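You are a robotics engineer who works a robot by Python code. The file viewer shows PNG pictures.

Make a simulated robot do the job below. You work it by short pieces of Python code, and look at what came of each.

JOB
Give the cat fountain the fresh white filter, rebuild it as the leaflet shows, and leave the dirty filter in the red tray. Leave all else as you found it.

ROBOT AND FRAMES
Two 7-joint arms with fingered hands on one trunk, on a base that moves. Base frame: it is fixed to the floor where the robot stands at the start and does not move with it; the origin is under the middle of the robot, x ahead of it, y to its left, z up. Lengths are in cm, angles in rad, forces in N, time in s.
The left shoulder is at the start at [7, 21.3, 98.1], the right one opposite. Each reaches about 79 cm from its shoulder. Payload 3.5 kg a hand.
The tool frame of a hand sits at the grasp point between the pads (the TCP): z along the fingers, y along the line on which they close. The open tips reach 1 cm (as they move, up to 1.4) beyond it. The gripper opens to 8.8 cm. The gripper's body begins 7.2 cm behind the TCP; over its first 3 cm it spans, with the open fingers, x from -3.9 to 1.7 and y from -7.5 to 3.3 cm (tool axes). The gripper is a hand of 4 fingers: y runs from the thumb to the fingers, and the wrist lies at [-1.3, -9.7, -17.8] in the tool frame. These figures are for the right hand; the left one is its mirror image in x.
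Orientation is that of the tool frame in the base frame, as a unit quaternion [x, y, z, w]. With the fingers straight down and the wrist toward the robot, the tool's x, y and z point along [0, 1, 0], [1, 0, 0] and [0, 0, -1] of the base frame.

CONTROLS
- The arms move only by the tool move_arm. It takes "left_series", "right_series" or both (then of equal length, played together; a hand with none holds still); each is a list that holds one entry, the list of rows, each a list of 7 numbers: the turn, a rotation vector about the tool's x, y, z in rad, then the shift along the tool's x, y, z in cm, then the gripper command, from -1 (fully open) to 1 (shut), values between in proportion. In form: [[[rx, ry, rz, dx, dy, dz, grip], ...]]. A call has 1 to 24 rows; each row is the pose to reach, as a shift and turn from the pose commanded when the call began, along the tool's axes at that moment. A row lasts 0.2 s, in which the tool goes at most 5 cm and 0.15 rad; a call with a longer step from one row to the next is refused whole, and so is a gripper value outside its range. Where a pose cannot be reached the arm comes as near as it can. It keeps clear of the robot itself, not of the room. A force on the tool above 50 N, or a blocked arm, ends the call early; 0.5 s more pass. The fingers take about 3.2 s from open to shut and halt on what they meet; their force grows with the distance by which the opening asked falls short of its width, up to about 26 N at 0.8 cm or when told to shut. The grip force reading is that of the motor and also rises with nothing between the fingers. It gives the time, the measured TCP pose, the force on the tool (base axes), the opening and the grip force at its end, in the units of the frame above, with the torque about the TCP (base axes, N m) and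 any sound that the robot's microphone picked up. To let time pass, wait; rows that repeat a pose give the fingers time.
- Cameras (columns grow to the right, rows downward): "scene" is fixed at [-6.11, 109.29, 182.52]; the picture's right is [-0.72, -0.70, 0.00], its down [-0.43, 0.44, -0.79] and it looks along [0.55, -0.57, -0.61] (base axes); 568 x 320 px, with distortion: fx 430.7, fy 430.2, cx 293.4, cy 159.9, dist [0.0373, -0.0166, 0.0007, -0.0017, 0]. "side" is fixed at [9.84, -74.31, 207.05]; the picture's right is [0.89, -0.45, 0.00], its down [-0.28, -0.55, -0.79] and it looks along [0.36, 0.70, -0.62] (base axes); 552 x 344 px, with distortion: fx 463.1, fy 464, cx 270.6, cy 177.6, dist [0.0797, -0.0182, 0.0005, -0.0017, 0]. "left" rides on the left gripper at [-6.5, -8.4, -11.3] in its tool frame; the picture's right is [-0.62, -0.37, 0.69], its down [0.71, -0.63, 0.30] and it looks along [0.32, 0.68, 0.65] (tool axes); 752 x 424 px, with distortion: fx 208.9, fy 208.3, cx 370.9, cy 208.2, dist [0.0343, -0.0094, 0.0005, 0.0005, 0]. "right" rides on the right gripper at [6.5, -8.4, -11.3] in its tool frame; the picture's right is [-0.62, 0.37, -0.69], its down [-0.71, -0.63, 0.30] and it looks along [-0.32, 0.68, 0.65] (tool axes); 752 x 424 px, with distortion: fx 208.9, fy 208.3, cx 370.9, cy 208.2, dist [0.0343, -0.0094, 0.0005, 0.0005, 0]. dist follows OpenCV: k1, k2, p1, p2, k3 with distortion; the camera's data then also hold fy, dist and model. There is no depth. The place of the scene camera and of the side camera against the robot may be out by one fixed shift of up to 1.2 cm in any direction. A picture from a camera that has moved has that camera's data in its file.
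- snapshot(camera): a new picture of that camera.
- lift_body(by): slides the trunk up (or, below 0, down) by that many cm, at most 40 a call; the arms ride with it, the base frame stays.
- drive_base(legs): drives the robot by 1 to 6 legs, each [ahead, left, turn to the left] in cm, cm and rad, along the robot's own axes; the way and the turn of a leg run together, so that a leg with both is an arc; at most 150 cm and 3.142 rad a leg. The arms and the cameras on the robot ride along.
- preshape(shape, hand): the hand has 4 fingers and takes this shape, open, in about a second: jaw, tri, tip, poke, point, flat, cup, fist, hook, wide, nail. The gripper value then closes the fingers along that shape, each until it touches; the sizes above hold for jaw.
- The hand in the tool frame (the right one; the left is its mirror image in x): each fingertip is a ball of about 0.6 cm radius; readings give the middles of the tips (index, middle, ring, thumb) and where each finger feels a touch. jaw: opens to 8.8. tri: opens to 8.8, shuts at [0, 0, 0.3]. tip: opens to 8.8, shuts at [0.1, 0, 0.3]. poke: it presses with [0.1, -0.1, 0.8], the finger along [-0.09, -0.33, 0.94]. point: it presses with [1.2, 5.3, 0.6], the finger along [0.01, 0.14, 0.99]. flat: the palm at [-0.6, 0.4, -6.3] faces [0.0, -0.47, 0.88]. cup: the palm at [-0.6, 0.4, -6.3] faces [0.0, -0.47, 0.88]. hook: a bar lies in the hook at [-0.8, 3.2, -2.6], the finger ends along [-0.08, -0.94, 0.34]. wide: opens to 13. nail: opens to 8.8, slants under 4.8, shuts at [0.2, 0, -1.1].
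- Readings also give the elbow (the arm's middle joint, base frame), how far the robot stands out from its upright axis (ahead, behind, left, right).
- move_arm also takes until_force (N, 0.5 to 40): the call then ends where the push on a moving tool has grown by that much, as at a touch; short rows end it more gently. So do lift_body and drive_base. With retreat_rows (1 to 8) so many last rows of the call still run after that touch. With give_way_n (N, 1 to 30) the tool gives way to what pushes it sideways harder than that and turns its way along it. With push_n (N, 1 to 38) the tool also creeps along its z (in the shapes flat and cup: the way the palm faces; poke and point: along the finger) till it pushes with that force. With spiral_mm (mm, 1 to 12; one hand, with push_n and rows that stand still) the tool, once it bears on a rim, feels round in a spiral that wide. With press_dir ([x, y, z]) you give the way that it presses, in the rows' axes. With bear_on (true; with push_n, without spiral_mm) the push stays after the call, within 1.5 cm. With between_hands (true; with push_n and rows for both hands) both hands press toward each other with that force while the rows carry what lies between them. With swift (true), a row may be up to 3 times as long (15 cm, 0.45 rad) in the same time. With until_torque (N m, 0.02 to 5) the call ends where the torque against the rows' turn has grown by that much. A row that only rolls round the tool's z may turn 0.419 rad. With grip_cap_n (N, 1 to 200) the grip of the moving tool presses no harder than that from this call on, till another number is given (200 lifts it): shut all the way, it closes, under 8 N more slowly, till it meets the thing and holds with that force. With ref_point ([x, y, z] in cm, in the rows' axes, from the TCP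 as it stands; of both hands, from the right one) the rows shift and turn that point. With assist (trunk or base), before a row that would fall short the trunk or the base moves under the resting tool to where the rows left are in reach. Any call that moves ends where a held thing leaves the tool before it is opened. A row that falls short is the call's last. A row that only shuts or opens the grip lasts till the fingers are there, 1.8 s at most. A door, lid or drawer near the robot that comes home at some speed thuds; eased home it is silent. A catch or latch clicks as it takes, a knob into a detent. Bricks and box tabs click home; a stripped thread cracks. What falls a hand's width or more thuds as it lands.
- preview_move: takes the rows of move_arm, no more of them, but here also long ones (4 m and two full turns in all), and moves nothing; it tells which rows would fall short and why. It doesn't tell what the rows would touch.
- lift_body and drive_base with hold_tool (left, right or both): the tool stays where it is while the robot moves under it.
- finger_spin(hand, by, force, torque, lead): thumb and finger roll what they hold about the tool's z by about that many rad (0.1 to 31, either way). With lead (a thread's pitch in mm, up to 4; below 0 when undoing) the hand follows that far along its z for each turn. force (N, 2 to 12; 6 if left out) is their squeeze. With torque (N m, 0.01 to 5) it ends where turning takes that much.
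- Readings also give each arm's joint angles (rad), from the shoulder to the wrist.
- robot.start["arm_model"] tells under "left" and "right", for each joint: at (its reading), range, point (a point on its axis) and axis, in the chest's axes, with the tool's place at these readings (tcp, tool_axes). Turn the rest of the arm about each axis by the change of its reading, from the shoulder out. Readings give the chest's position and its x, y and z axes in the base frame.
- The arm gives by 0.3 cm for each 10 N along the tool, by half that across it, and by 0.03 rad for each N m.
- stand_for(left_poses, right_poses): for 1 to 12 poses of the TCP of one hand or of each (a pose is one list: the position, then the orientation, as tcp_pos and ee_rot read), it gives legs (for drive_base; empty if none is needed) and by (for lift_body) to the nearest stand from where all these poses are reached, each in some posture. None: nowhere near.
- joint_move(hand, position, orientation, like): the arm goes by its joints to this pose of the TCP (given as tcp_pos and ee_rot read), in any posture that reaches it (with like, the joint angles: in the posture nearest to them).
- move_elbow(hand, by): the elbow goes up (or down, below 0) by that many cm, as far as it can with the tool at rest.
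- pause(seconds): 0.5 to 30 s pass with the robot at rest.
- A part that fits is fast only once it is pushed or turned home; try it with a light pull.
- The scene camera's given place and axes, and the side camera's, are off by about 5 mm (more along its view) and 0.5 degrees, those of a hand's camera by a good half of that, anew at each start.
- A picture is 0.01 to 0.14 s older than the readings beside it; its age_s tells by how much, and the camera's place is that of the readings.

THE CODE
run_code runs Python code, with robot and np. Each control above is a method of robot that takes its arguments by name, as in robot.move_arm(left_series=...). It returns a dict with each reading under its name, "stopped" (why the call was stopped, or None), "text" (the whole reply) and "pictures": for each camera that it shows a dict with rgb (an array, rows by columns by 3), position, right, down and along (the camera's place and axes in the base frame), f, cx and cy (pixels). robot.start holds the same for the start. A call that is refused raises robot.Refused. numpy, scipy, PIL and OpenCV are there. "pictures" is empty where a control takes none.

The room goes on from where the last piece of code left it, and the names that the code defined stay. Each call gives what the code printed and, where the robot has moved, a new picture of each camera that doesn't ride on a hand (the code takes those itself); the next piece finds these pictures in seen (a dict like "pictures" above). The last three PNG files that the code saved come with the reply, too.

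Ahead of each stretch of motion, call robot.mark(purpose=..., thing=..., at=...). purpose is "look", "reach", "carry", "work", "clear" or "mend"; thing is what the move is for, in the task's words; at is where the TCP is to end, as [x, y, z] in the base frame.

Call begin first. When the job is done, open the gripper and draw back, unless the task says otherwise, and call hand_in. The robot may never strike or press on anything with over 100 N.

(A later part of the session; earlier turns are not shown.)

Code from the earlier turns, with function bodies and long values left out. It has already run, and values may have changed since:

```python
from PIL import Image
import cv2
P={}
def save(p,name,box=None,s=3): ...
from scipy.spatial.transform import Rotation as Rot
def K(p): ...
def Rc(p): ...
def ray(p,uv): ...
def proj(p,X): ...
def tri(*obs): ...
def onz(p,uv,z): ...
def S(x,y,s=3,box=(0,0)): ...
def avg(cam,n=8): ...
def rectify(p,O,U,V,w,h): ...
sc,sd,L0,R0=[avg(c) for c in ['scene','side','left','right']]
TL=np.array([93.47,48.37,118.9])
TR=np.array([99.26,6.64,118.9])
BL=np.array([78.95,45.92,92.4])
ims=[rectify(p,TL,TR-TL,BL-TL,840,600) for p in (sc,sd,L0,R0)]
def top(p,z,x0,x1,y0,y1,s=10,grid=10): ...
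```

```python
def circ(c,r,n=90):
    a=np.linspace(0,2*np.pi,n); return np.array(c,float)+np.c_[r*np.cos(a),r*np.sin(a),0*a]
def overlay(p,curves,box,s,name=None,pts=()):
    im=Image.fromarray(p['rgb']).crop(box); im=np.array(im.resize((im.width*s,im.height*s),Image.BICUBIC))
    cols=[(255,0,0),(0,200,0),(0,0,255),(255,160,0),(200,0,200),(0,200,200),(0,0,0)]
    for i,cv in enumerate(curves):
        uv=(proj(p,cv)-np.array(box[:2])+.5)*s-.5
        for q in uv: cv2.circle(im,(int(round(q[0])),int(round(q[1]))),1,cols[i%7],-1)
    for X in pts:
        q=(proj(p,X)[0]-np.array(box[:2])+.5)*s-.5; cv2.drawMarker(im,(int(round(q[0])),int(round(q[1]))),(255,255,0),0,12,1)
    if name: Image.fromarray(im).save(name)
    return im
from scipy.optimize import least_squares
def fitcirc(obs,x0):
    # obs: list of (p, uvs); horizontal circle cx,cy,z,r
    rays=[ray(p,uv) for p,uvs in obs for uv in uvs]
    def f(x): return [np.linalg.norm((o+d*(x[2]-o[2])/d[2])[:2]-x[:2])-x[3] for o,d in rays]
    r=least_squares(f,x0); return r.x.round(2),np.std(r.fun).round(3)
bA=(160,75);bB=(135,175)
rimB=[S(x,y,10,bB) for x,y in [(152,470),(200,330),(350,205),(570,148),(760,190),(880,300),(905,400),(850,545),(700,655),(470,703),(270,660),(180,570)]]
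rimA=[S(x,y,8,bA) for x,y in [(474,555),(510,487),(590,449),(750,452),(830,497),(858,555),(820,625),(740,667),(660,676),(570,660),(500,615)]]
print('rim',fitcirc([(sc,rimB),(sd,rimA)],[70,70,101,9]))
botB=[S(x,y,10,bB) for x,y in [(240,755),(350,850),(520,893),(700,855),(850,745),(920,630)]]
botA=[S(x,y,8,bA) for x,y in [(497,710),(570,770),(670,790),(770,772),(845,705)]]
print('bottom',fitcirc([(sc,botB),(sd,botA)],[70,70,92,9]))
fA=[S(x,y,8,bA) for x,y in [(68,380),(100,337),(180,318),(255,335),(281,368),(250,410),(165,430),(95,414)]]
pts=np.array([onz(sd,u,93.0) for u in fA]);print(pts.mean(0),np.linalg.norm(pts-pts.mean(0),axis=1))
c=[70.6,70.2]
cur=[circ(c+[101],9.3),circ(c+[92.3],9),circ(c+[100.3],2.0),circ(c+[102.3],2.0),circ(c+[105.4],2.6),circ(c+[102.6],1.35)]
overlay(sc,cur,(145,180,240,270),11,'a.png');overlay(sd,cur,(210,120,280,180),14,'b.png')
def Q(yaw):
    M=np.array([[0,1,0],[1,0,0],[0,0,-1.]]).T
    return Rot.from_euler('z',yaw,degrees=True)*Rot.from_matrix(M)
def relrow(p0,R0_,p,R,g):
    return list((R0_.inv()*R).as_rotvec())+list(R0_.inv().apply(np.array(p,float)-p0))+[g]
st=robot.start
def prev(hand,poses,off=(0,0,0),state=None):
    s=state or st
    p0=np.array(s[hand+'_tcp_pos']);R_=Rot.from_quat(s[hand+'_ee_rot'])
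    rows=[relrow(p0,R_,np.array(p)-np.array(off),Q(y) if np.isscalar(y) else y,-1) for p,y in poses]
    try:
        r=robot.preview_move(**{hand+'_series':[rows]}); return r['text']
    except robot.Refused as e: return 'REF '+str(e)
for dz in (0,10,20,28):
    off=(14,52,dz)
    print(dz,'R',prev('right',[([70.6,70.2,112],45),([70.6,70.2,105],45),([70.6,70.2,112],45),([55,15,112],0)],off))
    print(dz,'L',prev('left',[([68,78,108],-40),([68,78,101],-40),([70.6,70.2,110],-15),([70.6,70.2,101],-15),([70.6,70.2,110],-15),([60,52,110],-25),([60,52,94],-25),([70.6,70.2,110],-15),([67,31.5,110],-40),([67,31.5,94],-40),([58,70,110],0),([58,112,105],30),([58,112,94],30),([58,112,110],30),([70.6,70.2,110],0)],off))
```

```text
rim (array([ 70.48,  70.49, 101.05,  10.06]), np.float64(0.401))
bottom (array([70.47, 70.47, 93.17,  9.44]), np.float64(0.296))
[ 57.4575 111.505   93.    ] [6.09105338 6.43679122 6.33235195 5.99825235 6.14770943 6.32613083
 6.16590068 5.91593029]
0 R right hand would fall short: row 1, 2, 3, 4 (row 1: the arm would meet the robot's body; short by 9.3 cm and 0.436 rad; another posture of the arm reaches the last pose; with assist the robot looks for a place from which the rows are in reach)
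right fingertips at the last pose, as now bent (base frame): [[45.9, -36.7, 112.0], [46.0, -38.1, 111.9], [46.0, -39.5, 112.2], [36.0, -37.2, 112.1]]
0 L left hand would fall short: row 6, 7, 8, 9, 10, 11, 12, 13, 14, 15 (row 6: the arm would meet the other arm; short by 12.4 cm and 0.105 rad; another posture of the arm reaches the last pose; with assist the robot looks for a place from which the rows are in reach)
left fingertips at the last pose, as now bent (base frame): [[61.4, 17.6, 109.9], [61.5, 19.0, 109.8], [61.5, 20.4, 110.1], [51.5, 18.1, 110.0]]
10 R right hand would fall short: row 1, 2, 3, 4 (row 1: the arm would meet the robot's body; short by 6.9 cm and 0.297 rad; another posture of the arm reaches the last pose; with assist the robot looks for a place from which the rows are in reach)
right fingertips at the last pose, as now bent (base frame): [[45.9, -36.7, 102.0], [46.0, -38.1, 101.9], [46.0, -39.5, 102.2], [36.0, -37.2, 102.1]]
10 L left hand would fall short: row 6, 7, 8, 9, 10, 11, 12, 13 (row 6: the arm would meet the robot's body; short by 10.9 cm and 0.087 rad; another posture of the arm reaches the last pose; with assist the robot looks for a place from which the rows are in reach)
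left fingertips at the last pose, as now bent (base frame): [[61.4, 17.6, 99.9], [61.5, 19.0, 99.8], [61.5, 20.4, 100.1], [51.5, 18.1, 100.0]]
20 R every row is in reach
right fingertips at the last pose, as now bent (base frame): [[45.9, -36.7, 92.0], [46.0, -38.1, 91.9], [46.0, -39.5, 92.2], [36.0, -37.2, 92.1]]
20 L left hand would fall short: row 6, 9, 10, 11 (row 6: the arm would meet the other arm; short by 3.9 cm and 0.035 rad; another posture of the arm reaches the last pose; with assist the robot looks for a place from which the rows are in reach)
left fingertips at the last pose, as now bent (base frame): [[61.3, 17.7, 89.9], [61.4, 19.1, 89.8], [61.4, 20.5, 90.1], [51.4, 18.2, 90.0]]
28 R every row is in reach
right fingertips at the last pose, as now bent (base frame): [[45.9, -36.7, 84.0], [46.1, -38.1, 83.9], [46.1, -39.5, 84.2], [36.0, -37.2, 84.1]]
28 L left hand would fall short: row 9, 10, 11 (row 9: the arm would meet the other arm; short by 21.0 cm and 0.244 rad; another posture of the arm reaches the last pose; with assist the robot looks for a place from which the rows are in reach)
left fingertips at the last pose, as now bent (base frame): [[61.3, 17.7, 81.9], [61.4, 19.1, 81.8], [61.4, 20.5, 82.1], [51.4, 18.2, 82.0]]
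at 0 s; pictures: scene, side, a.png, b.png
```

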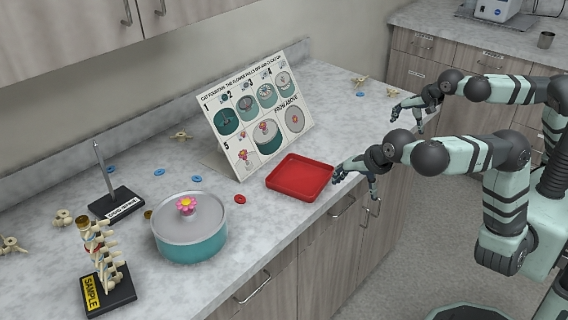

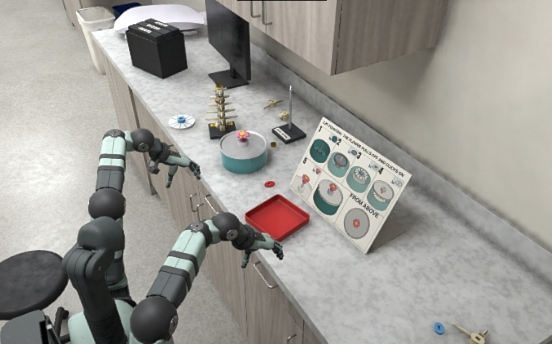

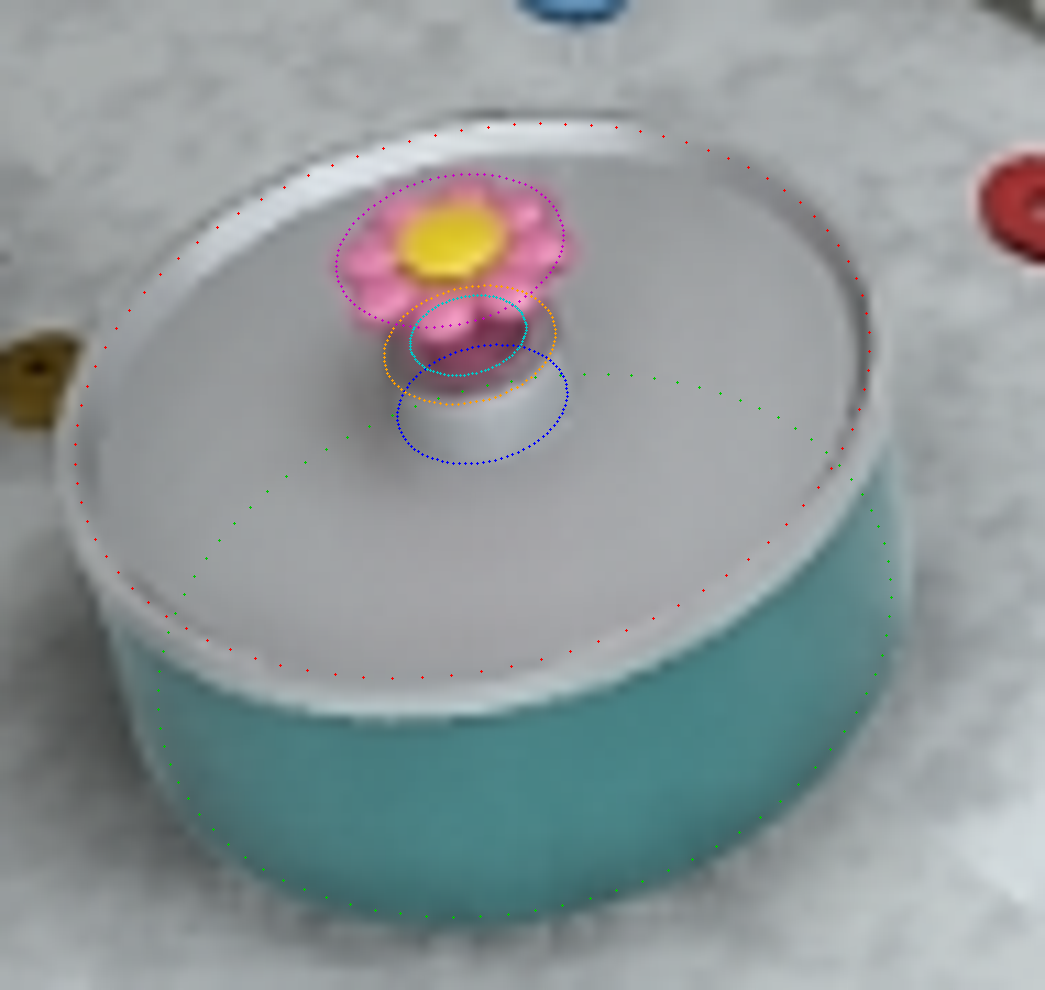

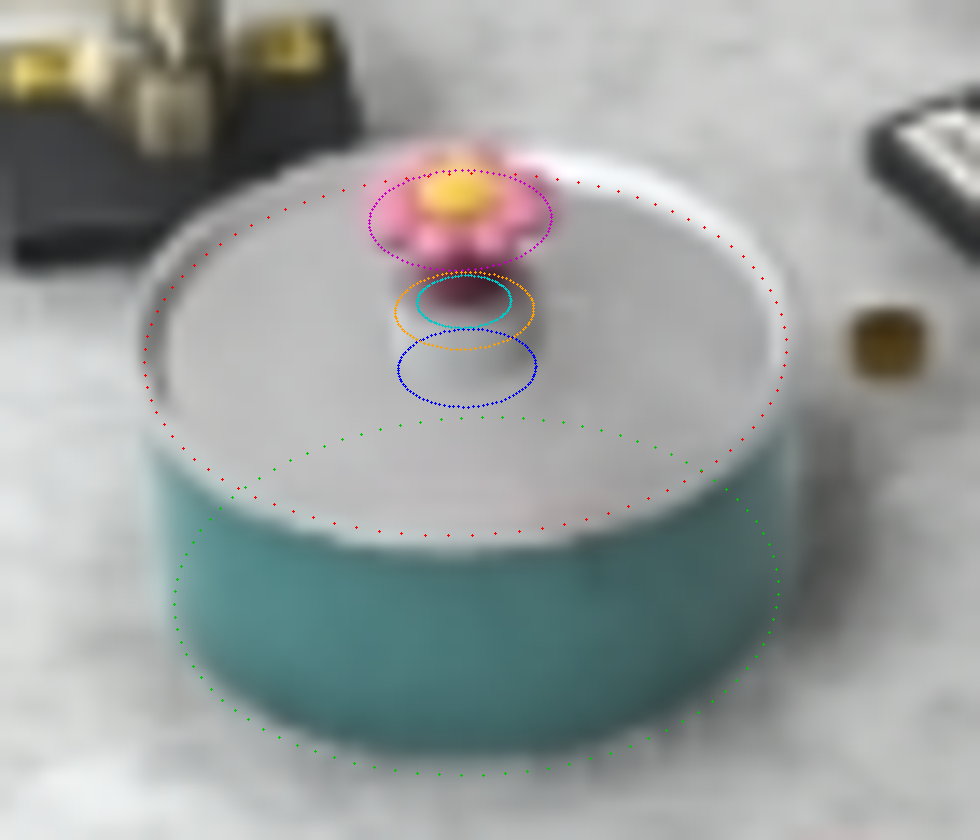

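```python
print('cab handles',tri((sc,S(388,72)),(sd,S(755,50))),tri((sc,S(490,42)),(sd,S(793,71))))
def prev2(seq,off=(0,0,0),state=None):
    s=state or st; kw={}
    for i,hand in enumerate(['left','right']):
        p0=np.array(s[hand+'_tcp_pos']);R_=Rot.from_quat(s[hand+'_ee_rot'])
        last=[0,0,0,0,0,0,-1];rows=[]
        for e in seq:
            if e[i] is not None:
                p,y=e[i]; last=relrow(p0,R_,np.array(p)-np.array(off),Q(y) if np.isscalar(y) else y,-1)
            rows.append(last)
        kw[hand+'_series']=[rows]
    try: return ' | '.join(l for l in robot.preview_move(**kw)['text'].split('\n') if 'fingertips' not in l)
    except robot.Refused as e: return 'REF '+str(e)
F=[70.5,70.4]
for off in [(14,52,22),(16,52,25),(16,55,25),(16,52,28),(18,54,28),(16,49,25)]:
    seq=[(None,(F+[112],35)),(None,(F+[105],35)),(None,(F+[112],35)),(None,([52,12,115],-10)),
         ((F+[110],-10),None),((F+[101],-10),None),((F+[110],-10),None),(([59,51,106],-25),None),(([59,51,94],-25),None),((F+[110],-10),None),((F+[99],-10),None),((F+[110],-10),None),
         (([67,31.5,106],-45),None),(([67,31.5,94],-45),None),(([55,70,112],-10),None),(([57.5,111.5,105],30),None),(([57.5,111.5,94],30),None),(([53,100,110],20),None),((F+[110],-10),None)]
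    print(off,prev2(seq,off))
```

```text
cab handles (array([ 76.34,  71.16, 151.13]), [0.15, 0.15]) (array([ 77.1 ,  63.04, 151.1 ]), [0.31, 0.31])
(14, 52, 22) left hand would fall short: row 5, 13, 18, 19 (row 5: the arm would meet the robot's body; short by 20.6 cm and 0.087 rad; another posture of the arm reaches the last pose; with assist the robot looks for a place from which the rows are in reach) | right hand would fall short: row 1, 3, 4, 5, 6, 7, 8, 9, 10, 11, 12, 13, 14, 15, 16, 17, 18, 19 (row 1: the arm would meet the robot's body; short by 1.1 cm and 0.017 rad; another posture of the arm reaches the last pose; with assist the robot looks for a place from which the rows are in reach)
(16, 52, 25) left hand would fall short: row 5, 13, 15, 16, 19 (row 5: the arm would meet the robot's body; short by 23.3 cm and 0.105 rad; another posture of the arm reaches the last pose; with assist the robot looks for a place from which the rows are in reach) | right hand would fall short: row 4, 5, 6, 7, 8, 9, 10, 11, 12, 13, 14, 15, 16, 17, 18, 19 (row 4: joint 1, 5 at its end (1 is at the shoulder); short by 7.9 cm and 0.087 rad; another posture of the arm reaches the last pose; with assist the robot looks for a place from which the rows are in reach)
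(16, 55, 25) left hand would fall short: row 5, 13, 16, 19 (row 5: the arm would meet the robot's body; short by 26.5 cm and 0.122 rad; another posture of the arm reaches the last pose; with assist the robot looks for a place from which the rows are in reach) | right hand would fall short: row 4, 5, 6, 7, 8, 9, 10, 11, 12, 13, 14, 15, 16, 17, 18, 19 (row 4: joint 1, 5 at its end (1 is at the shoulder); short by 9.8 cm and 0.122 rad; another posture of the arm reaches the last pose; with assist the robot looks for a place from which the rows are in reach)
(16, 52, 28) left hand would fall short: row 5, 13, 15, 16 (row 5: the arm would meet the robot's body; short by 24.5 cm and 0.105 rad; another posture of the arm reaches the last pose; with assist the robot looks for a place from which the rows are in reach) | right hand would fall short: row 4, 5, 6, 7, 8, 9, 10, 11, 12, 13, 14, 15, 16, 17, 18, 19 (row 4: joint 1, 5 at its end (1 is at the shoulder); short by 7.0 cm and 0.087 rad; another posture of the arm reaches the last pose; with assist the robot looks for a place from which the rows are in reach)
(18, 54, 28) left hand would fall short: row 5, 13, 15, 16 (row 5: the arm would meet the robot's body; short by 27.2 cm and 0.122 rad; another posture of the arm reaches the last pose; with assist the robot looks for a place from which the rows are in reach) | right hand would fall short: row 4, 5, 6, 7, 8, 9, 10, 11, 12, 13, 14, 15, 16, 17, 18, 19 (row 4: joint 1, 4, 5 at its end (1 is at the shoulder); short by 10.4 cm and 0.14 rad; another posture of the arm reaches the last pose; with assist the robot looks for a place from which the rows are in reach)
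(16, 49, 25) left hand would fall short: row 16, 17, 19 (row 16: joint 1, 5 at its end (1 is at the shoulder); short by 24.7 cm and 0.401 rad; another posture of the arm reaches the last pose; with assist the robot looks for a place from which the rows are in reach) | right hand would fall short: row 1, 3, 4, 5, 6, 7, 8, 9, 10, 11, 12, 13, 14, 15, 16, 17, 18, 19 (row 1: the arm would meet the robot's body; short by 6.0 cm and 0.122 rad; another posture of the arm reaches the last pose; with assist the robot looks for a place from which the rows are in reach)
at 0 s; pictures: scene, side
```

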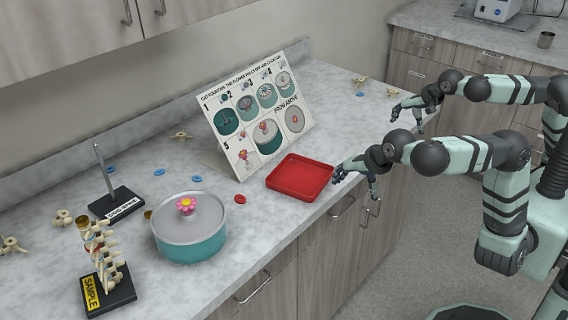

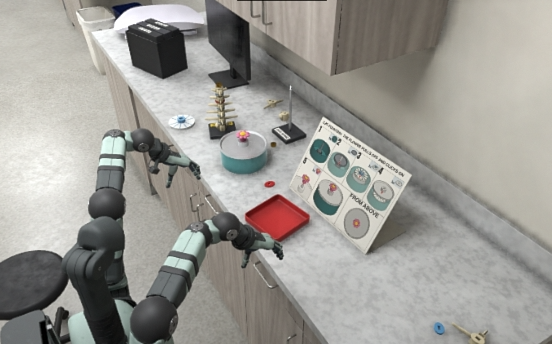

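```python
AM=robot.start['arm_model']
def rodr(a,t):
    Kx=np.array([[0,-a[2],a[1]],[a[2],0,-a[0]],[-a[1],a[0],0]]);return np.eye(3)+np.sin(t)*Kx+(1-np.cos(t))*Kx@Kx
MOD={h:dict(at=np.array(AM[h]['at']),pt=np.array(AM[h]['point']),ax=np.array([np.array(a)/np.linalg.norm(a) for a in AM[h]['axis']]),tcp=np.array(AM[h]['tcp']),R=np.array(AM[h]['tool_axes']).T,rng=np.array(AM[h]['range'])) for h in AM}
def fk(h,q):
    m=MOD[h];R=np.eye(3);t=np.zeros(3);pts=[];axs=[]
    for i in range(7):
        pts.append(R@m['pt'][i]+t);axs.append(R@m['ax'][i])
        Ri=rodr(m['ax'][i],q[i]-m['at'][i]);ti=m['pt'][i]-Ri@m['pt'][i]
        t=R@ti+t;R=R@Ri
    return R@m['tcp']+t,R@m['R'],np.array(pts),np.array(axs)
def ik(h,p,Rm,q0,it=80):
    q=np.array(q0,float);m=MOD[h]
    for k in range(it):
        x,R,pts,axs=fk(h,q)
        e=np.r_[(p-x)/30,Rot.from_matrix(Rm@R.T).as_rotvec()]
        if np.linalg.norm(e)<1e-3: return q,True
        J=np.vstack([np.cross(axs,x-pts).T/30,axs.T])
        dq=J.T@np.linalg.solve(J@J.T+1e-3*np.eye(6),e); n=np.abs(dq).max()
        if n>.4:dq*=.4/n
        q=np.clip(q+dq,m['rng'][:,0],m['rng'][:,1])
    return q,False
rng=np.random.default_rng(0)
def sols(h,p,yaw,off,n=40):
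    pc=np.array(p,float)-np.array(off)-np.array([0.3,0.1,98.0]);out=[]
    Rm=(Q(yaw) if np.isscalar(yaw) else yaw).as_matrix()
    for i in range(n):
        q,ok=ik(h,pc,Rm,rng.uniform(MOD[h]['rng'][:,0],MOD[h]['rng'][:,1]),50)
        if ok: out.append(q)
    return sorted(out,key=lambda q:q[0])
np.set_printoptions(precision=2,suppress=True,linewidth=160)
off=(16,52,28)
for h,p,y in [('left',F+[101],-10),('left',[67,31.5,94],-45),('left',[57.5,111.5,94],30),('right',F+[105],35),('right',[52,12,112],-10)]:
    print(h,p,y)
    s=sols(h,p,y,off)
    for q in s[::max(1,len(s)//8)]: print('  ',q,'elbow',fk(h,q)[2][3])
```

```text
left [70.5, 70.4, 101] -10
   [-0.99  2.57 -2.52  1.89  0.53  0.27 -0.56] elbow [29.5 35.8 12.3]
   [ 1.03  0.7   2.36  1.77  1.47  0.72 -1.07] elbow [ 28.37  38.61 -10.4 ]
   [ 1.03  0.7   2.36  1.77  1.47  0.72 -1.07] elbow [ 28.37  38.61 -10.4 ]
   [ 1.04  0.71  2.33  1.77  1.45  0.71 -1.06] elbow [ 28.37  38.78 -10.11]
   [ 1.21  0.79  2.07  1.8   1.31  0.61 -1.  ] elbow [28.45 40.28 -6.66]
   [ 1.4   0.83  1.78  1.82  1.17  0.53 -0.92] elbow [28.59 41.04 -2.97]
   [ 1.43  0.83  1.73  1.82  1.15  0.51 -0.91] elbow [28.61 41.09 -2.42]
   [ 2.17  0.56  0.6   1.89  0.5   0.26 -0.54] elbow [29.53 35.41 12.69]
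   [ 2.23 -0.4  -0.47  1.89 -0.6   0.28  0.09] elbow [30.24 10.8  14.99]
   [ 2.23 -0.4  -0.47  1.89 -0.6   0.28  0.09] elbow [30.24 10.8  14.99]
   [ 2.25 -0.35 -0.4   1.89 -0.54  0.27  0.05] elbow [30.24 12.04 15.78]
   [ 2.29  0.33  0.3   1.91  0.22  0.22 -0.38] elbow [29.86 29.83 16.56]
left [67, 31.5, 94] -45
   [ 1.19 -0.23  1.85  0.96  0.89  0.62 -1.62] elbow [33.14 11.64 -9.73]
   [ 1.32 -0.24  1.62  0.97  0.86  0.45 -1.41] elbow [33.97 11.47 -6.85]
   [ 1.6  -0.31  1.11  1.04  0.65  0.13 -0.92] elbow [34.13  9.63 -0.46]
left [57.5, 111.5, 94] 30
   [-1.15  1.48 -2.28  1.56  0.67  0.28 -1.24] elbow [ 7.2  50.74 -1.8 ]
   [ 0.11  1.69  2.53  1.58  0.5   0.2  -1.08] elbow [ 8.95 50.65  2.17]
   [ 0.47  0.31 -1.95  1.52  0.87  1.45 -3.  ] elbow [ 20.19  32.74 -23.73]
   [ 0.59  0.21 -2.14  1.56 -0.63  1.47  1.95] elbow [ 23.85  29.74 -22.63]
   [ 1.08  1.63  1.68  1.57  0.6   0.24 -1.17] elbow [ 7.83 50.78 -0.1 ]
   [ 1.59  0.32 -1.25  1.49 -1.05  0.57  0.34] elbow [34.   32.97 -0.25]
   [ 1.97  0.54 -0.88  1.55 -0.69  0.29 -0.04] elbow [29.78 38.18  7.89]
   [ 2.3   1.7   0.61  1.55  0.72  0.3  -1.29] elbow [ 6.82 50.63 -3.08]
   [ 2.97  2.09  0.53  1.48  1.08  0.61 -1.68] elbow [  6.96  47.49 -13.56]
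right [70.5, 70.4, 105] 35
   [ 1.14 -0.35  2.5   0.94  1.08  1.15 -1.85] elbow [32.45 -9.67 -9.13]
   [ 1.72 -0.26  1.42  0.99  0.98  0.16 -0.92] elbow [ 34.32 -11.08   3.88]
   [ 1.75 -0.26  1.38  0.99  0.96  0.13 -0.89] elbow [ 34.21 -10.99   4.35]
   [ 1.91 -0.31  1.08  1.07  0.76 -0.06 -0.63] elbow [33.02 -9.94  7.76]
   [ 1.95 -0.33  1.    1.09  0.69 -0.11 -0.55] elbow [32.51 -9.47  8.67]
   [ 2.03 -0.38  0.86  1.12  0.55 -0.17 -0.42] elbow [31.54 -8.53 10.05]
right [52, 12, 112] -10
   [ 0.19  2.57  2.55  2.4   0.24  0.03 -0.66] elbow [  4.54 -38.89  23.85]
   [ 0.19  2.57  2.55  2.4   0.24  0.03 -0.66] elbow [  4.54 -38.89  23.85]
   [ 0.19  2.57  2.55  2.4   0.24  0.03 -0.66] elbow [  4.54 -38.89  23.85]
   [ 1.24  1.77  2.35  2.38  1.4   0.1  -0.75] elbow [  3.95 -50.78   3.1 ]
   [ 1.42  1.74  2.2   2.38  1.45  0.11 -0.75] elbow [  4.48 -50.91   2.04]
   [ 2.19 -0.14 -1.53  2.38 -1.47  0.11 -0.52] elbow [ 30.94 -20.16  17.18]
   [ 2.25 -0.14 -1.48  2.38 -1.4   0.1  -0.52] elbow [ 30.04 -20.26  18.38]
   [ 2.46 -0.1  -1.29  2.39 -1.13  0.07 -0.54] elbow [ 26.02 -21.36  22.58]
   [ 2.67 -0.02 -1.1   2.39 -0.85  0.05 -0.56] elbow [ 21.3  -23.6   25.77]
   [ 2.97  0.18 -0.86  2.4  -0.41  0.03 -0.6 ] elbow [ 13.6  -29.02  27.84]
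   [ 2.97  0.18 -0.86  2.4  -0.41  0.03 -0.6 ] elbow [ 13.6  -29.02  27.84]
   [ 2.97  0.18 -0.86  2.4  -0.41  0.03 -0.6 ] elbow [ 13.6  -29.01  27.85]
at 0 s; pictures: none, as the robot has not moved
```

```python
for uv in [(1000,530),(1380,240),(720,790)]: print('toe',onz(L0,S(*uv,2),0))
for uv in [(1372,622),(1395,530),(1425,722)]: print('base',onz(L0,S(*uv,2),15),onz(L0,S(*uv,2),25))
print('handle',tri((sc,S(1003,650)),(L0,S(995,334,2))),tri((sc,S(1065,600)),(L0,S(1093,240,2))))
print('seam',tri((sc,S(892,775)),(L0,S(907,446,2))))
for off in [(16,52,28),(20,52,28),(20,52,24),(22,52,26)]:
    print(off)
    for h,p,y in [('left',[67,31.5,94],-45),('left',[67,31.5,94],-65),('left',[67,31.5,106],-60),('left',[57.5,111.5,94],20),('left',[53,95,110],5),('left',[59,51,94],-35),('right',F+[105],40),('right',F+[105],60),('right',F+[112],55),('right',[58,12,108],0)]:
        pc=np.array(p,float)-np.array(off)-np.array([0.3,0.1,98.0])
        q,ok=ik(h,pc,Q(y).as_matrix(),[1.4,.6,1.6,1.6,1.,.4,-.9])
        print('  ',h,p,y,ok,q,fk(h,q)[2][3])
```

```text
toe [60.54 50.13  0.  ]
toe [ 61.13 -36.06   0.  ]
toe [ 50.45 173.6    0.  ]
base [19.82 20.64 15.  ] [20.67 21.98 25.  ]
base [26.75  8.97 15.  ] [26.97 11.37 25.  ]
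base [ 9.38 26.57 15.  ] [11.19 27.37 25.  ]
handle (array([54.99, 27.02, 79.98]), [0.15, 0.15]) (array([55.17, 15.68, 79.86]), [0.21, 0.21])
seam (array([57.05, 42.65, 70.79]), [0.23, 0.23])
(16, 52, 28)
   left [67, 31.5, 94] -45 True [ 1.4  -0.25  1.48  0.99  0.82  0.35 -1.27] [34.27 11.17 -5.02]
   left [67, 31.5, 94] -65 True [ 1.41 -0.24  1.45  0.89  0.76  0.05 -1.62] [34.42 11.43 -4.69]
   left [67, 31.5, 106] -60 True [ 1.64 -0.21  1.61  1.01  0.99  0.07 -1.4 ] [35.  12.2  2.2]
   left [57.5, 111.5, 94] 20 True [ 1.24  1.64  1.52  1.52  0.56  0.1  -1.36] [ 7.43 50.79 -0.28]
   left [53, 95, 110] 5 True [ 1.67  1.8   1.84  2.23  1.32  0.11 -1.06] [ 2.9  50.54  0.49]
   left [59, 51, 94] -35 True [ 1.35  0.44  1.51  1.99  1.02  0.72 -0.86] [34.1  31.01 -6.06]
   right [70.5, 70.4, 105] 40 True [ 1.63 -0.23  1.6   0.95  1.03  0.25 -1.15] [ 34.83 -11.88   1.69]
   right [70.5, 70.4, 105] 60 True [ 1.63 -0.21  1.57  0.87  0.95 -0.03 -1.51] [ 35.03 -12.53   1.75]
   right [70.5, 70.4, 112] 55 True [ 1.77 -0.23  1.64  0.84  1.08 -0.04 -1.41] [ 34.24 -11.8    5.82]
   right [58, 12, 108] 0 True [ 1.62  1.62  1.78  2.14  1.23  0.18 -1.08] [  8.24 -51.04   0.62]
(20, 52, 28)
   left [67, 31.5, 94] -45 True [ 1.39 -0.2   1.48  1.2   0.87  0.48 -1.15] [34.65 12.51 -5.37]
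   left [67, 31.5, 94] -65 True [ 1.4  -0.16  1.47  1.14  0.78  0.2  -1.51] [35.01 13.62 -5.15]
   left [67, 31.5, 106] -60 True [ 1.63 -0.15  1.64  1.24  1.04  0.18 -1.27] [35.47 13.77  1.88]
   left [57.5, 111.5, 94] 20 True [ 1.22  1.77  1.48  1.63  0.5   0.1  -1.37] [ 3.96 50.65  0.85]
   left [53, 95, 110] 5 True [ 1.67  1.94  1.88  2.35  1.32  0.05 -1.07] [-1.33 49.66  0.15]
   left [59, 51, 94] -35 True [ 1.35  0.41  1.49  2.13  1.13  0.81 -0.68] [34.28 30.32 -6.29]
   right [70.5, 70.4, 105] 40 True [ 1.62 -0.17  1.63  1.19  1.1   0.36 -1.  ] [ 35.33 -13.48   1.53]
   right [70.5, 70.4, 105] 60 True [ 1.61 -0.12  1.61  1.15  0.99  0.11 -1.38] [ 35.72 -15.03   1.39]
   right [70.5, 70.4, 112] 55 True [ 1.75 -0.15  1.7   1.12  1.13  0.09 -1.25] [ 35.04 -14.27   5.52]
   right [58, 12, 108] 0 True [ 1.62  1.75  1.8   2.28  1.23  0.15 -1.06] [  4.24 -50.96   0.47]
(20, 52, 24)
   left [67, 31.5, 94] -45 True [ 1.47 -0.2   1.54  1.24  0.97  0.45 -1.08] [35.05 12.6  -2.91]
   left [67, 31.5, 94] -65 True [ 1.47 -0.15  1.53  1.19  0.86  0.18 -1.45] [35.42 13.93 -2.82]
   left [67, 31.5, 106] -60 True [ 1.7  -0.16  1.7   1.22  1.11  0.13 -1.24] [35.14 13.5   4.27]
   left [57.5, 111.5, 94] 20 True [ 1.31  1.81  1.57  1.67  0.68  0.1  -1.38] [ 2.66 50.49  1.19]
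   left [53, 95, 110] 5 True [ 1.66  1.88  2.07  2.31  1.47 -0.05 -1.02] [ 0.23 50.05  0.9 ]
   left [59, 51, 94] -35 True [ 1.46  0.39  1.55  2.19  1.28  0.71 -0.51] [35.05 29.61 -3.13]
   right [70.5, 70.4, 105] 40 True [ 1.7  -0.18  1.68  1.17  1.17  0.3  -0.97] [ 35.01 -13.21   3.99]
   right [70.5, 70.4, 105] 60 True [ 1.69 -0.13  1.66  1.13  1.06  0.07 -1.35] [ 35.45 -14.77   3.75]
   right [70.5, 70.4, 112] 55 True [ 1.83 -0.17  1.75  1.06  1.19  0.03 -1.26] [ 34.3  -13.62   7.9 ]
   right [58, 12, 108] 0 True [ 1.74  1.7   1.88  2.25  1.41  0.06 -1.01] [  5.66 -51.05   0.65]
(22, 52, 26)
   left [67, 31.5, 94] -45 True [ 1.42 -0.19  1.52  1.31  0.95  0.52 -1.04] [34.94 12.84 -4.3 ]
   left [67, 31.5, 94] -65 True [ 1.43 -0.13  1.51  1.27  0.84  0.26 -1.43] [35.37 14.42 -4.22]
   left [67, 31.5, 106] -60 True [ 1.66 -0.14  1.69  1.33  1.1   0.2  -1.18] [35.46 14.06  2.93]
   left [57.5, 111.5, 94] 20 True [ 1.25  1.85  1.51  1.71  0.56  0.09 -1.38] [ 1.53 50.28  1.63]
   left [53, 95, 110] 5 True [ 1.74  1.98  1.96  2.38  1.42 -0.04 -1.05] [-2.41 49.33 -0.38]
   left [59, 51, 94] -35 True [ 1.41  0.37  1.5   2.22  1.29  0.79 -0.46] [35.02 29.   -4.58]
   right [70.5, 70.4, 105] 40 True [ 1.65 -0.16  1.66  1.28  1.18  0.37 -0.9 ] [ 35.32 -13.76   2.71]
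   right [70.5, 70.4, 105] 60 True [ 1.64 -0.1   1.65  1.26  1.05  0.15 -1.3 ] [ 35.8  -15.68   2.4 ]
   right [70.5, 70.4, 112] 55 True [ 1.78 -0.13  1.75  1.21  1.19  0.11 -1.18] [ 34.93 -14.71   6.56]
   right [58, 12, 108] 0 True [ 1.69  1.8   1.86  2.33  1.33  0.08 -1.03] [  2.83 -50.81   0.29]
at 0 s; pictures: none, as the robot has not moved
```

```python
def show(r,hands=('left','right')):
    global st
    st=r
    skip=('fingertips','chest axes','stands out','trunk travel','_shape')
    for l in r['text'].split('\n'):
        if any(k in l for k in skip): continue
        if (l.startswith('left_') and 'left' not in hands) or (l.startswith('right_') and 'right' not in hands): continue
        print(l)
robot.mark(purpose='reach',thing='flower of the cat fountain',at=[70.5,70.4,105.3])
show(robot.lift_body(by=26,hold_tool='both'))
```

```text
clock: 4.2
left_tcp_pos: [37.7, 41.68, 113.03]
left_ee_rot: [0.707, 0.707, 0.0, 0.001]
left_force: [-0.1, -0.1, -0.3]
left_ft_torque: [0.01, -0.01, -0.03]
left_gripper_width: 8.76
left_grasp_force: 0.1
left_joint angles: [2.525, -0.026, -1.307, 2.208, -1.185, -0.101, -0.588]
left_elbow: [24.55, 23.08, 147.73]
right_tcp_pos: [46.64, 4.25, 108.96]
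right_ee_rot: [0.708, 0.707, -0.002, 0.0]
right_force: [0.2, -1.0, -0.6]
right_ft_torque: [0.04, -0.03, 0.01]
right_gripper_width: 8.79
right_grasp_force: 0.0
right_joint angles: [2.585, -0.236, 0.833, 1.899, 0.693, -0.108, 0.473]
right_elbow: [23.85, -12.32, 146.99]
robot x, y, heading: [-0.09, -0.13, 0.002]
chest position: [0.25, 0.05, 124.11]
at 4 s; pictures: scene, side
```

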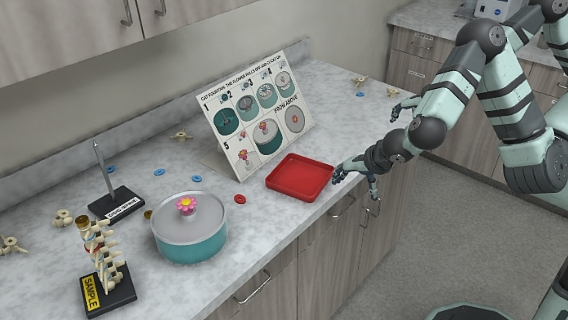

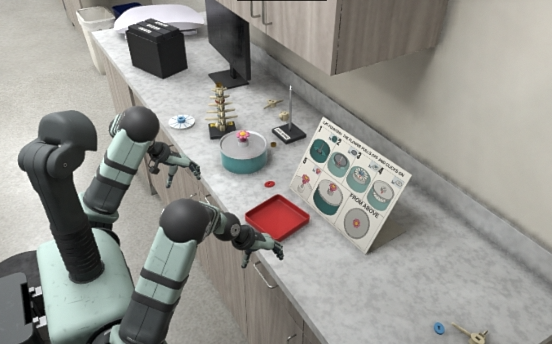

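```python
def chest(s=None):
    s=s or st; return np.array(s['chest position']),np.array(s['chest axes']).T
def ikb(h,p,R,q0,off=(0,0,0)):
    c,A=chest(); R=Q(R) if np.isscalar(R) else R
    return ik(h,A.T@(np.array(p,float)-np.array(off)-c),A.T@R.as_matrix(),q0)
q0=np.array(st['left_joint angles'])
c,A=chest();print(c+A@fk('left',q0)[0])
for p,y in [([32,33,112],-20),([33,31,111],-15)]:
  for seed in ([1.6,1.2,1.6,2.2,1.,.3,-.9],[2,1.0,1.2,2.2,.6,.1,-.7]):
    q1,ok=ikb('left',p,y,seed);print(ok,q1,c+fk('left',q1)[2][3])
    print(np.array([c+A@fk('left',q0+(q1-q0)*t)[0] for t in np.linspace(0,1,7)]).T)
off=(21,52,0)
print(prev2([(None,(F+[112],50)),(None,(F+[105],50)),(None,(F+[112],50)),(None,([62,12,106],0))],off))
print(prev2([(None,(F+[112],50)),(None,(F+[105],50)),(None,(F+[112],50)),(None,([66,12,102],10))],off))
print(prev2([(([53,85,112],-20),None)],off))
```

```text
[ 37.43  41.49 113.22]
True [ 1.96  1.77  1.89  2.51  1.45 -0.25 -1.08] [  3.79  50.67 123.82]
[[ 37.43  33.05  28.79  27.93  30.54  33.68  32.  ]
 [ 41.49  32.1   20.05  12.32  12.02  19.56  33.  ]
 [113.22  98.42  94.02  96.95 102.35 107.53 112.01]]
False [ 2.08  1.76  1.79  2.51  1.47 -0.25 -1.08] [  4.23  50.7  123.33]
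[[ 37.43  33.26  29.35  28.54  30.92  33.81  32.14]
 [ 41.49  32.74  21.2   13.6   13.05  20.04  32.82]
 [113.22  98.9   94.4   97.04 102.37 107.71 112.12]]
False [ 1.96  1.69  1.85  2.51  1.44 -0.14 -0.87] [  6.14  50.83 124.67]
[[ 37.43  33.39  29.24  28.29  30.94  34.61  34.08]
 [ 41.49  32.47  20.7   12.76  11.85  18.71  32.  ]
 [113.22  98.55  93.69  96.09 101.3  106.75 111.88]]
False [ 2.31  1.68  1.53  2.51  1.47 -0.15 -0.87] [  6.82  50.85 123.84]
[[ 37.43  33.95  30.85  30.17  32.17  34.95  34.39]
 [ 41.49  34.37  24.17  16.74  15.18  20.37  31.44]
 [113.22 100.08  95.09  96.71 101.56 107.25 112.2 ]]
every row is in reach
every row is in reach
every row is in reach
at 4 s; pictures: scene, side
```

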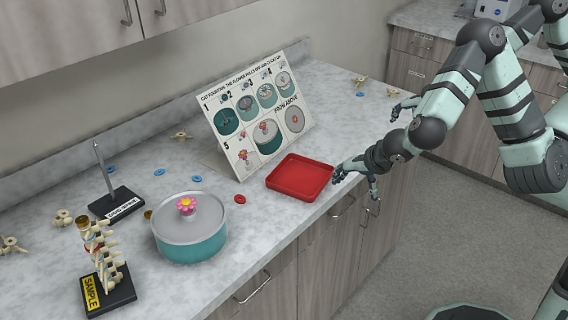

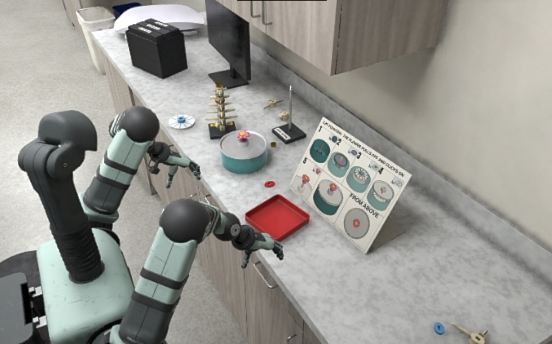

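```python
for off in [(21,52,0),(20,50,0),(19,50,0)]:
  for ready in ([54,82,110],[55,86,110]):
    seq=[((ready,-20),None),(None,(F+[112],50)),(None,(F+[105],50)),(None,(F+[112],50)),(None,([62,10,106],0)),
         ((F+[110],-20),None),((F+[101],-20),None),((F+[110],-20),None),(([59,51,106],-30),None),(([59,51,94],-30),None),((F+[110],-20),None),((F+[99],-20),None),((F+[110],-20),None),
         (([67,31.5,106],-60),None),(([67,31.5,94],-60),None),(([57,70,110],-10),None),(([57.5,111.5,103],20),None),(([57.5,111.5,94],20),None),(([54,98,108],5),None),((F+[110],-20),None),((F+[99],-20),None)]
    print(off,ready,prev2(seq,off))
```

```text
(21, 52, 0) [54, 82, 110] left hand would fall short: row 1, 2, 3, 4, 5, 6, 16, 17, 18 (row 1: joint 4 at its end (1 is at the shoulder); short by 2.5 cm and 0.07 rad; another posture of the arm reaches the last pose; with assist the robot looks for a place from which the rows are in reach)
(21, 52, 0) [55, 86, 110] left hand would fall short: row 16, 17, 18 (row 16: joint 4 at its end (1 is at the shoulder); short by 9.6 cm and 0.192 rad; another posture of the arm reaches the last pose; with assist the robot looks for a place from which the rows are in reach)
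(20, 50, 0) [54, 82, 110] left hand would fall short: row 16, 17 (row 16: joint 4 at its end (1 is at the shoulder); short by 8.5 cm and 0.175 rad; another posture of the arm reaches the last pose; with assist the robot looks for a place from which the rows are in reach)
(20, 50, 0) [55, 86, 110] left hand would fall short: row 16, 17 (row 16: joint 4 at its end (1 is at the shoulder); short by 8.5 cm and 0.175 rad; another posture of the arm reaches the last pose; with assist the robot looks for a place from which the rows are in reach)
(19, 50, 0) [54, 82, 110] left hand would fall short: row 16, 17 (row 16: joint 4 at its end (1 is at the shoulder); short by 6.1 cm and 0.122 rad; another posture of the arm reaches the last pose; with assist the robot looks for a place from which the rows are in reach)
(19, 50, 0) [55, 86, 110] left hand would fall short: row 16, 17 (row 16: joint 4 at its end (1 is at the shoulder); short by 6.1 cm and 0.122 rad; another posture of the arm reaches the last pose; with assist the robot looks for a place from which the rows are in reach)
at 4 s; pictures: scene, side
```

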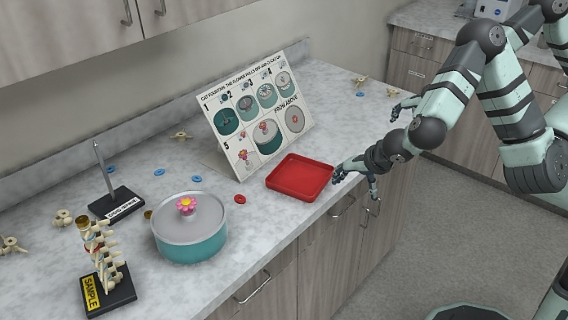

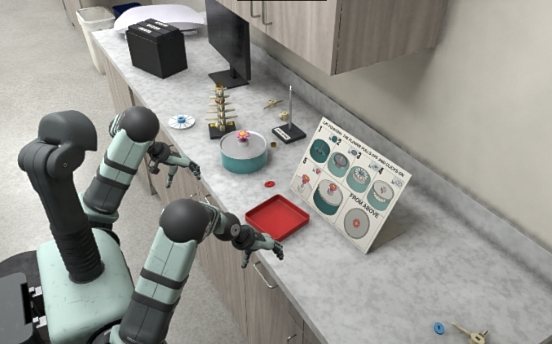

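```python
print('rib near',tri((sc,S(320,882)),(sd,S(362,355,8,bA))))
for off in [(19,50,0),(20,51,0)]:
  for ready,fy in (([53,86,111],-10),([53,86,111],-30),([53,86,111],10)):
    seq=[((ready,-35),None),(None,(F+[112],50)),(None,(F+[105],50)),(None,(F+[112],50)),(None,([62,10,106],0)),
         ((F+[110],-30),None),((F+[101],-30),None),((F+[110],-30),None),(([59,51,106],-30),None),(([59,51,94],-30),None),((F+[110],-30),None),((F+[99],-30),None),((F+[110],-30),None),
         (([67,31.5,106],-60),None),(([67,31.5,94],-60),None),(([63,70,109],-40),None),(([54,92,106],-30),None),(([57.5,111.5,101],fy),None),(([57.5,111.5,94],fy),None),(([54,100,106],-25),None),(([56,84,109],-30),None),((F+[110],-30),None),((F+[99],-30),None)]
    print(off,ready,fy,prev2(seq,off))
```

```text
rib near (array([ 63.95,  96.54, 100.33]), [0.24, 0.24])
(19, 50, 0) [53, 86, 111] -10 every row is in reach
(19, 50, 0) [53, 86, 111] -30 every row is in reach
(19, 50, 0) [53, 86, 111] 10 every row is in reach
(20, 51, 0) [53, 86, 111] -10 every row is in reach
(20, 51, 0) [53, 86, 111] -30 every row is in reach
(20, 51, 0) [53, 86, 111] 10 every row is in reach
at 4 s; pictures: scene, side
```

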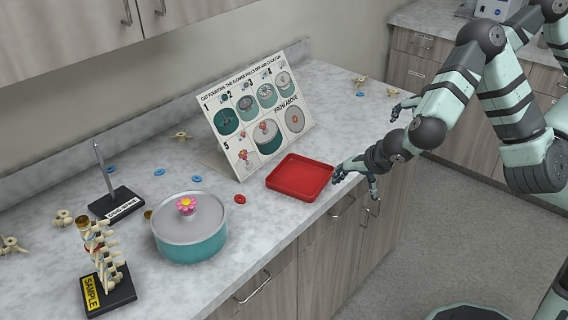

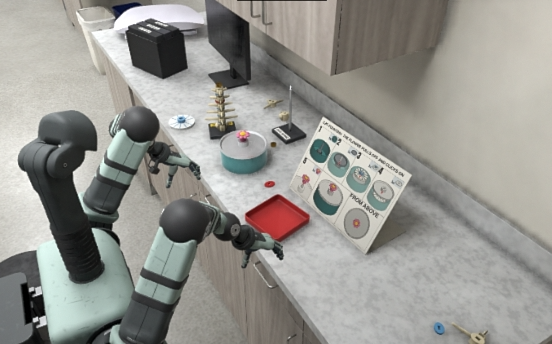

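```python
sd1=avg('side',4);L1=avg('left',4)
ims=[top(p,4,-60,60,-10,130,s=6,grid=20) for p in (sd,L0,sc,sd1)]
for im in ims:
    for cxy in [(0,0),(19,50)]:
        cv2.circle(im,(int((130-cxy[1])*6),int((60-cxy[0])*6)),int(28.8*6),(255,0,0),1)
Image.fromarray(np.vstack([np.hstack(ims[:2]),np.hstack(ims[2:])])).save('top.png')
save(sd,'a.png',(0,220,170,344),7)
```

```text
at 4 s; pictures: top.png, a.png
```

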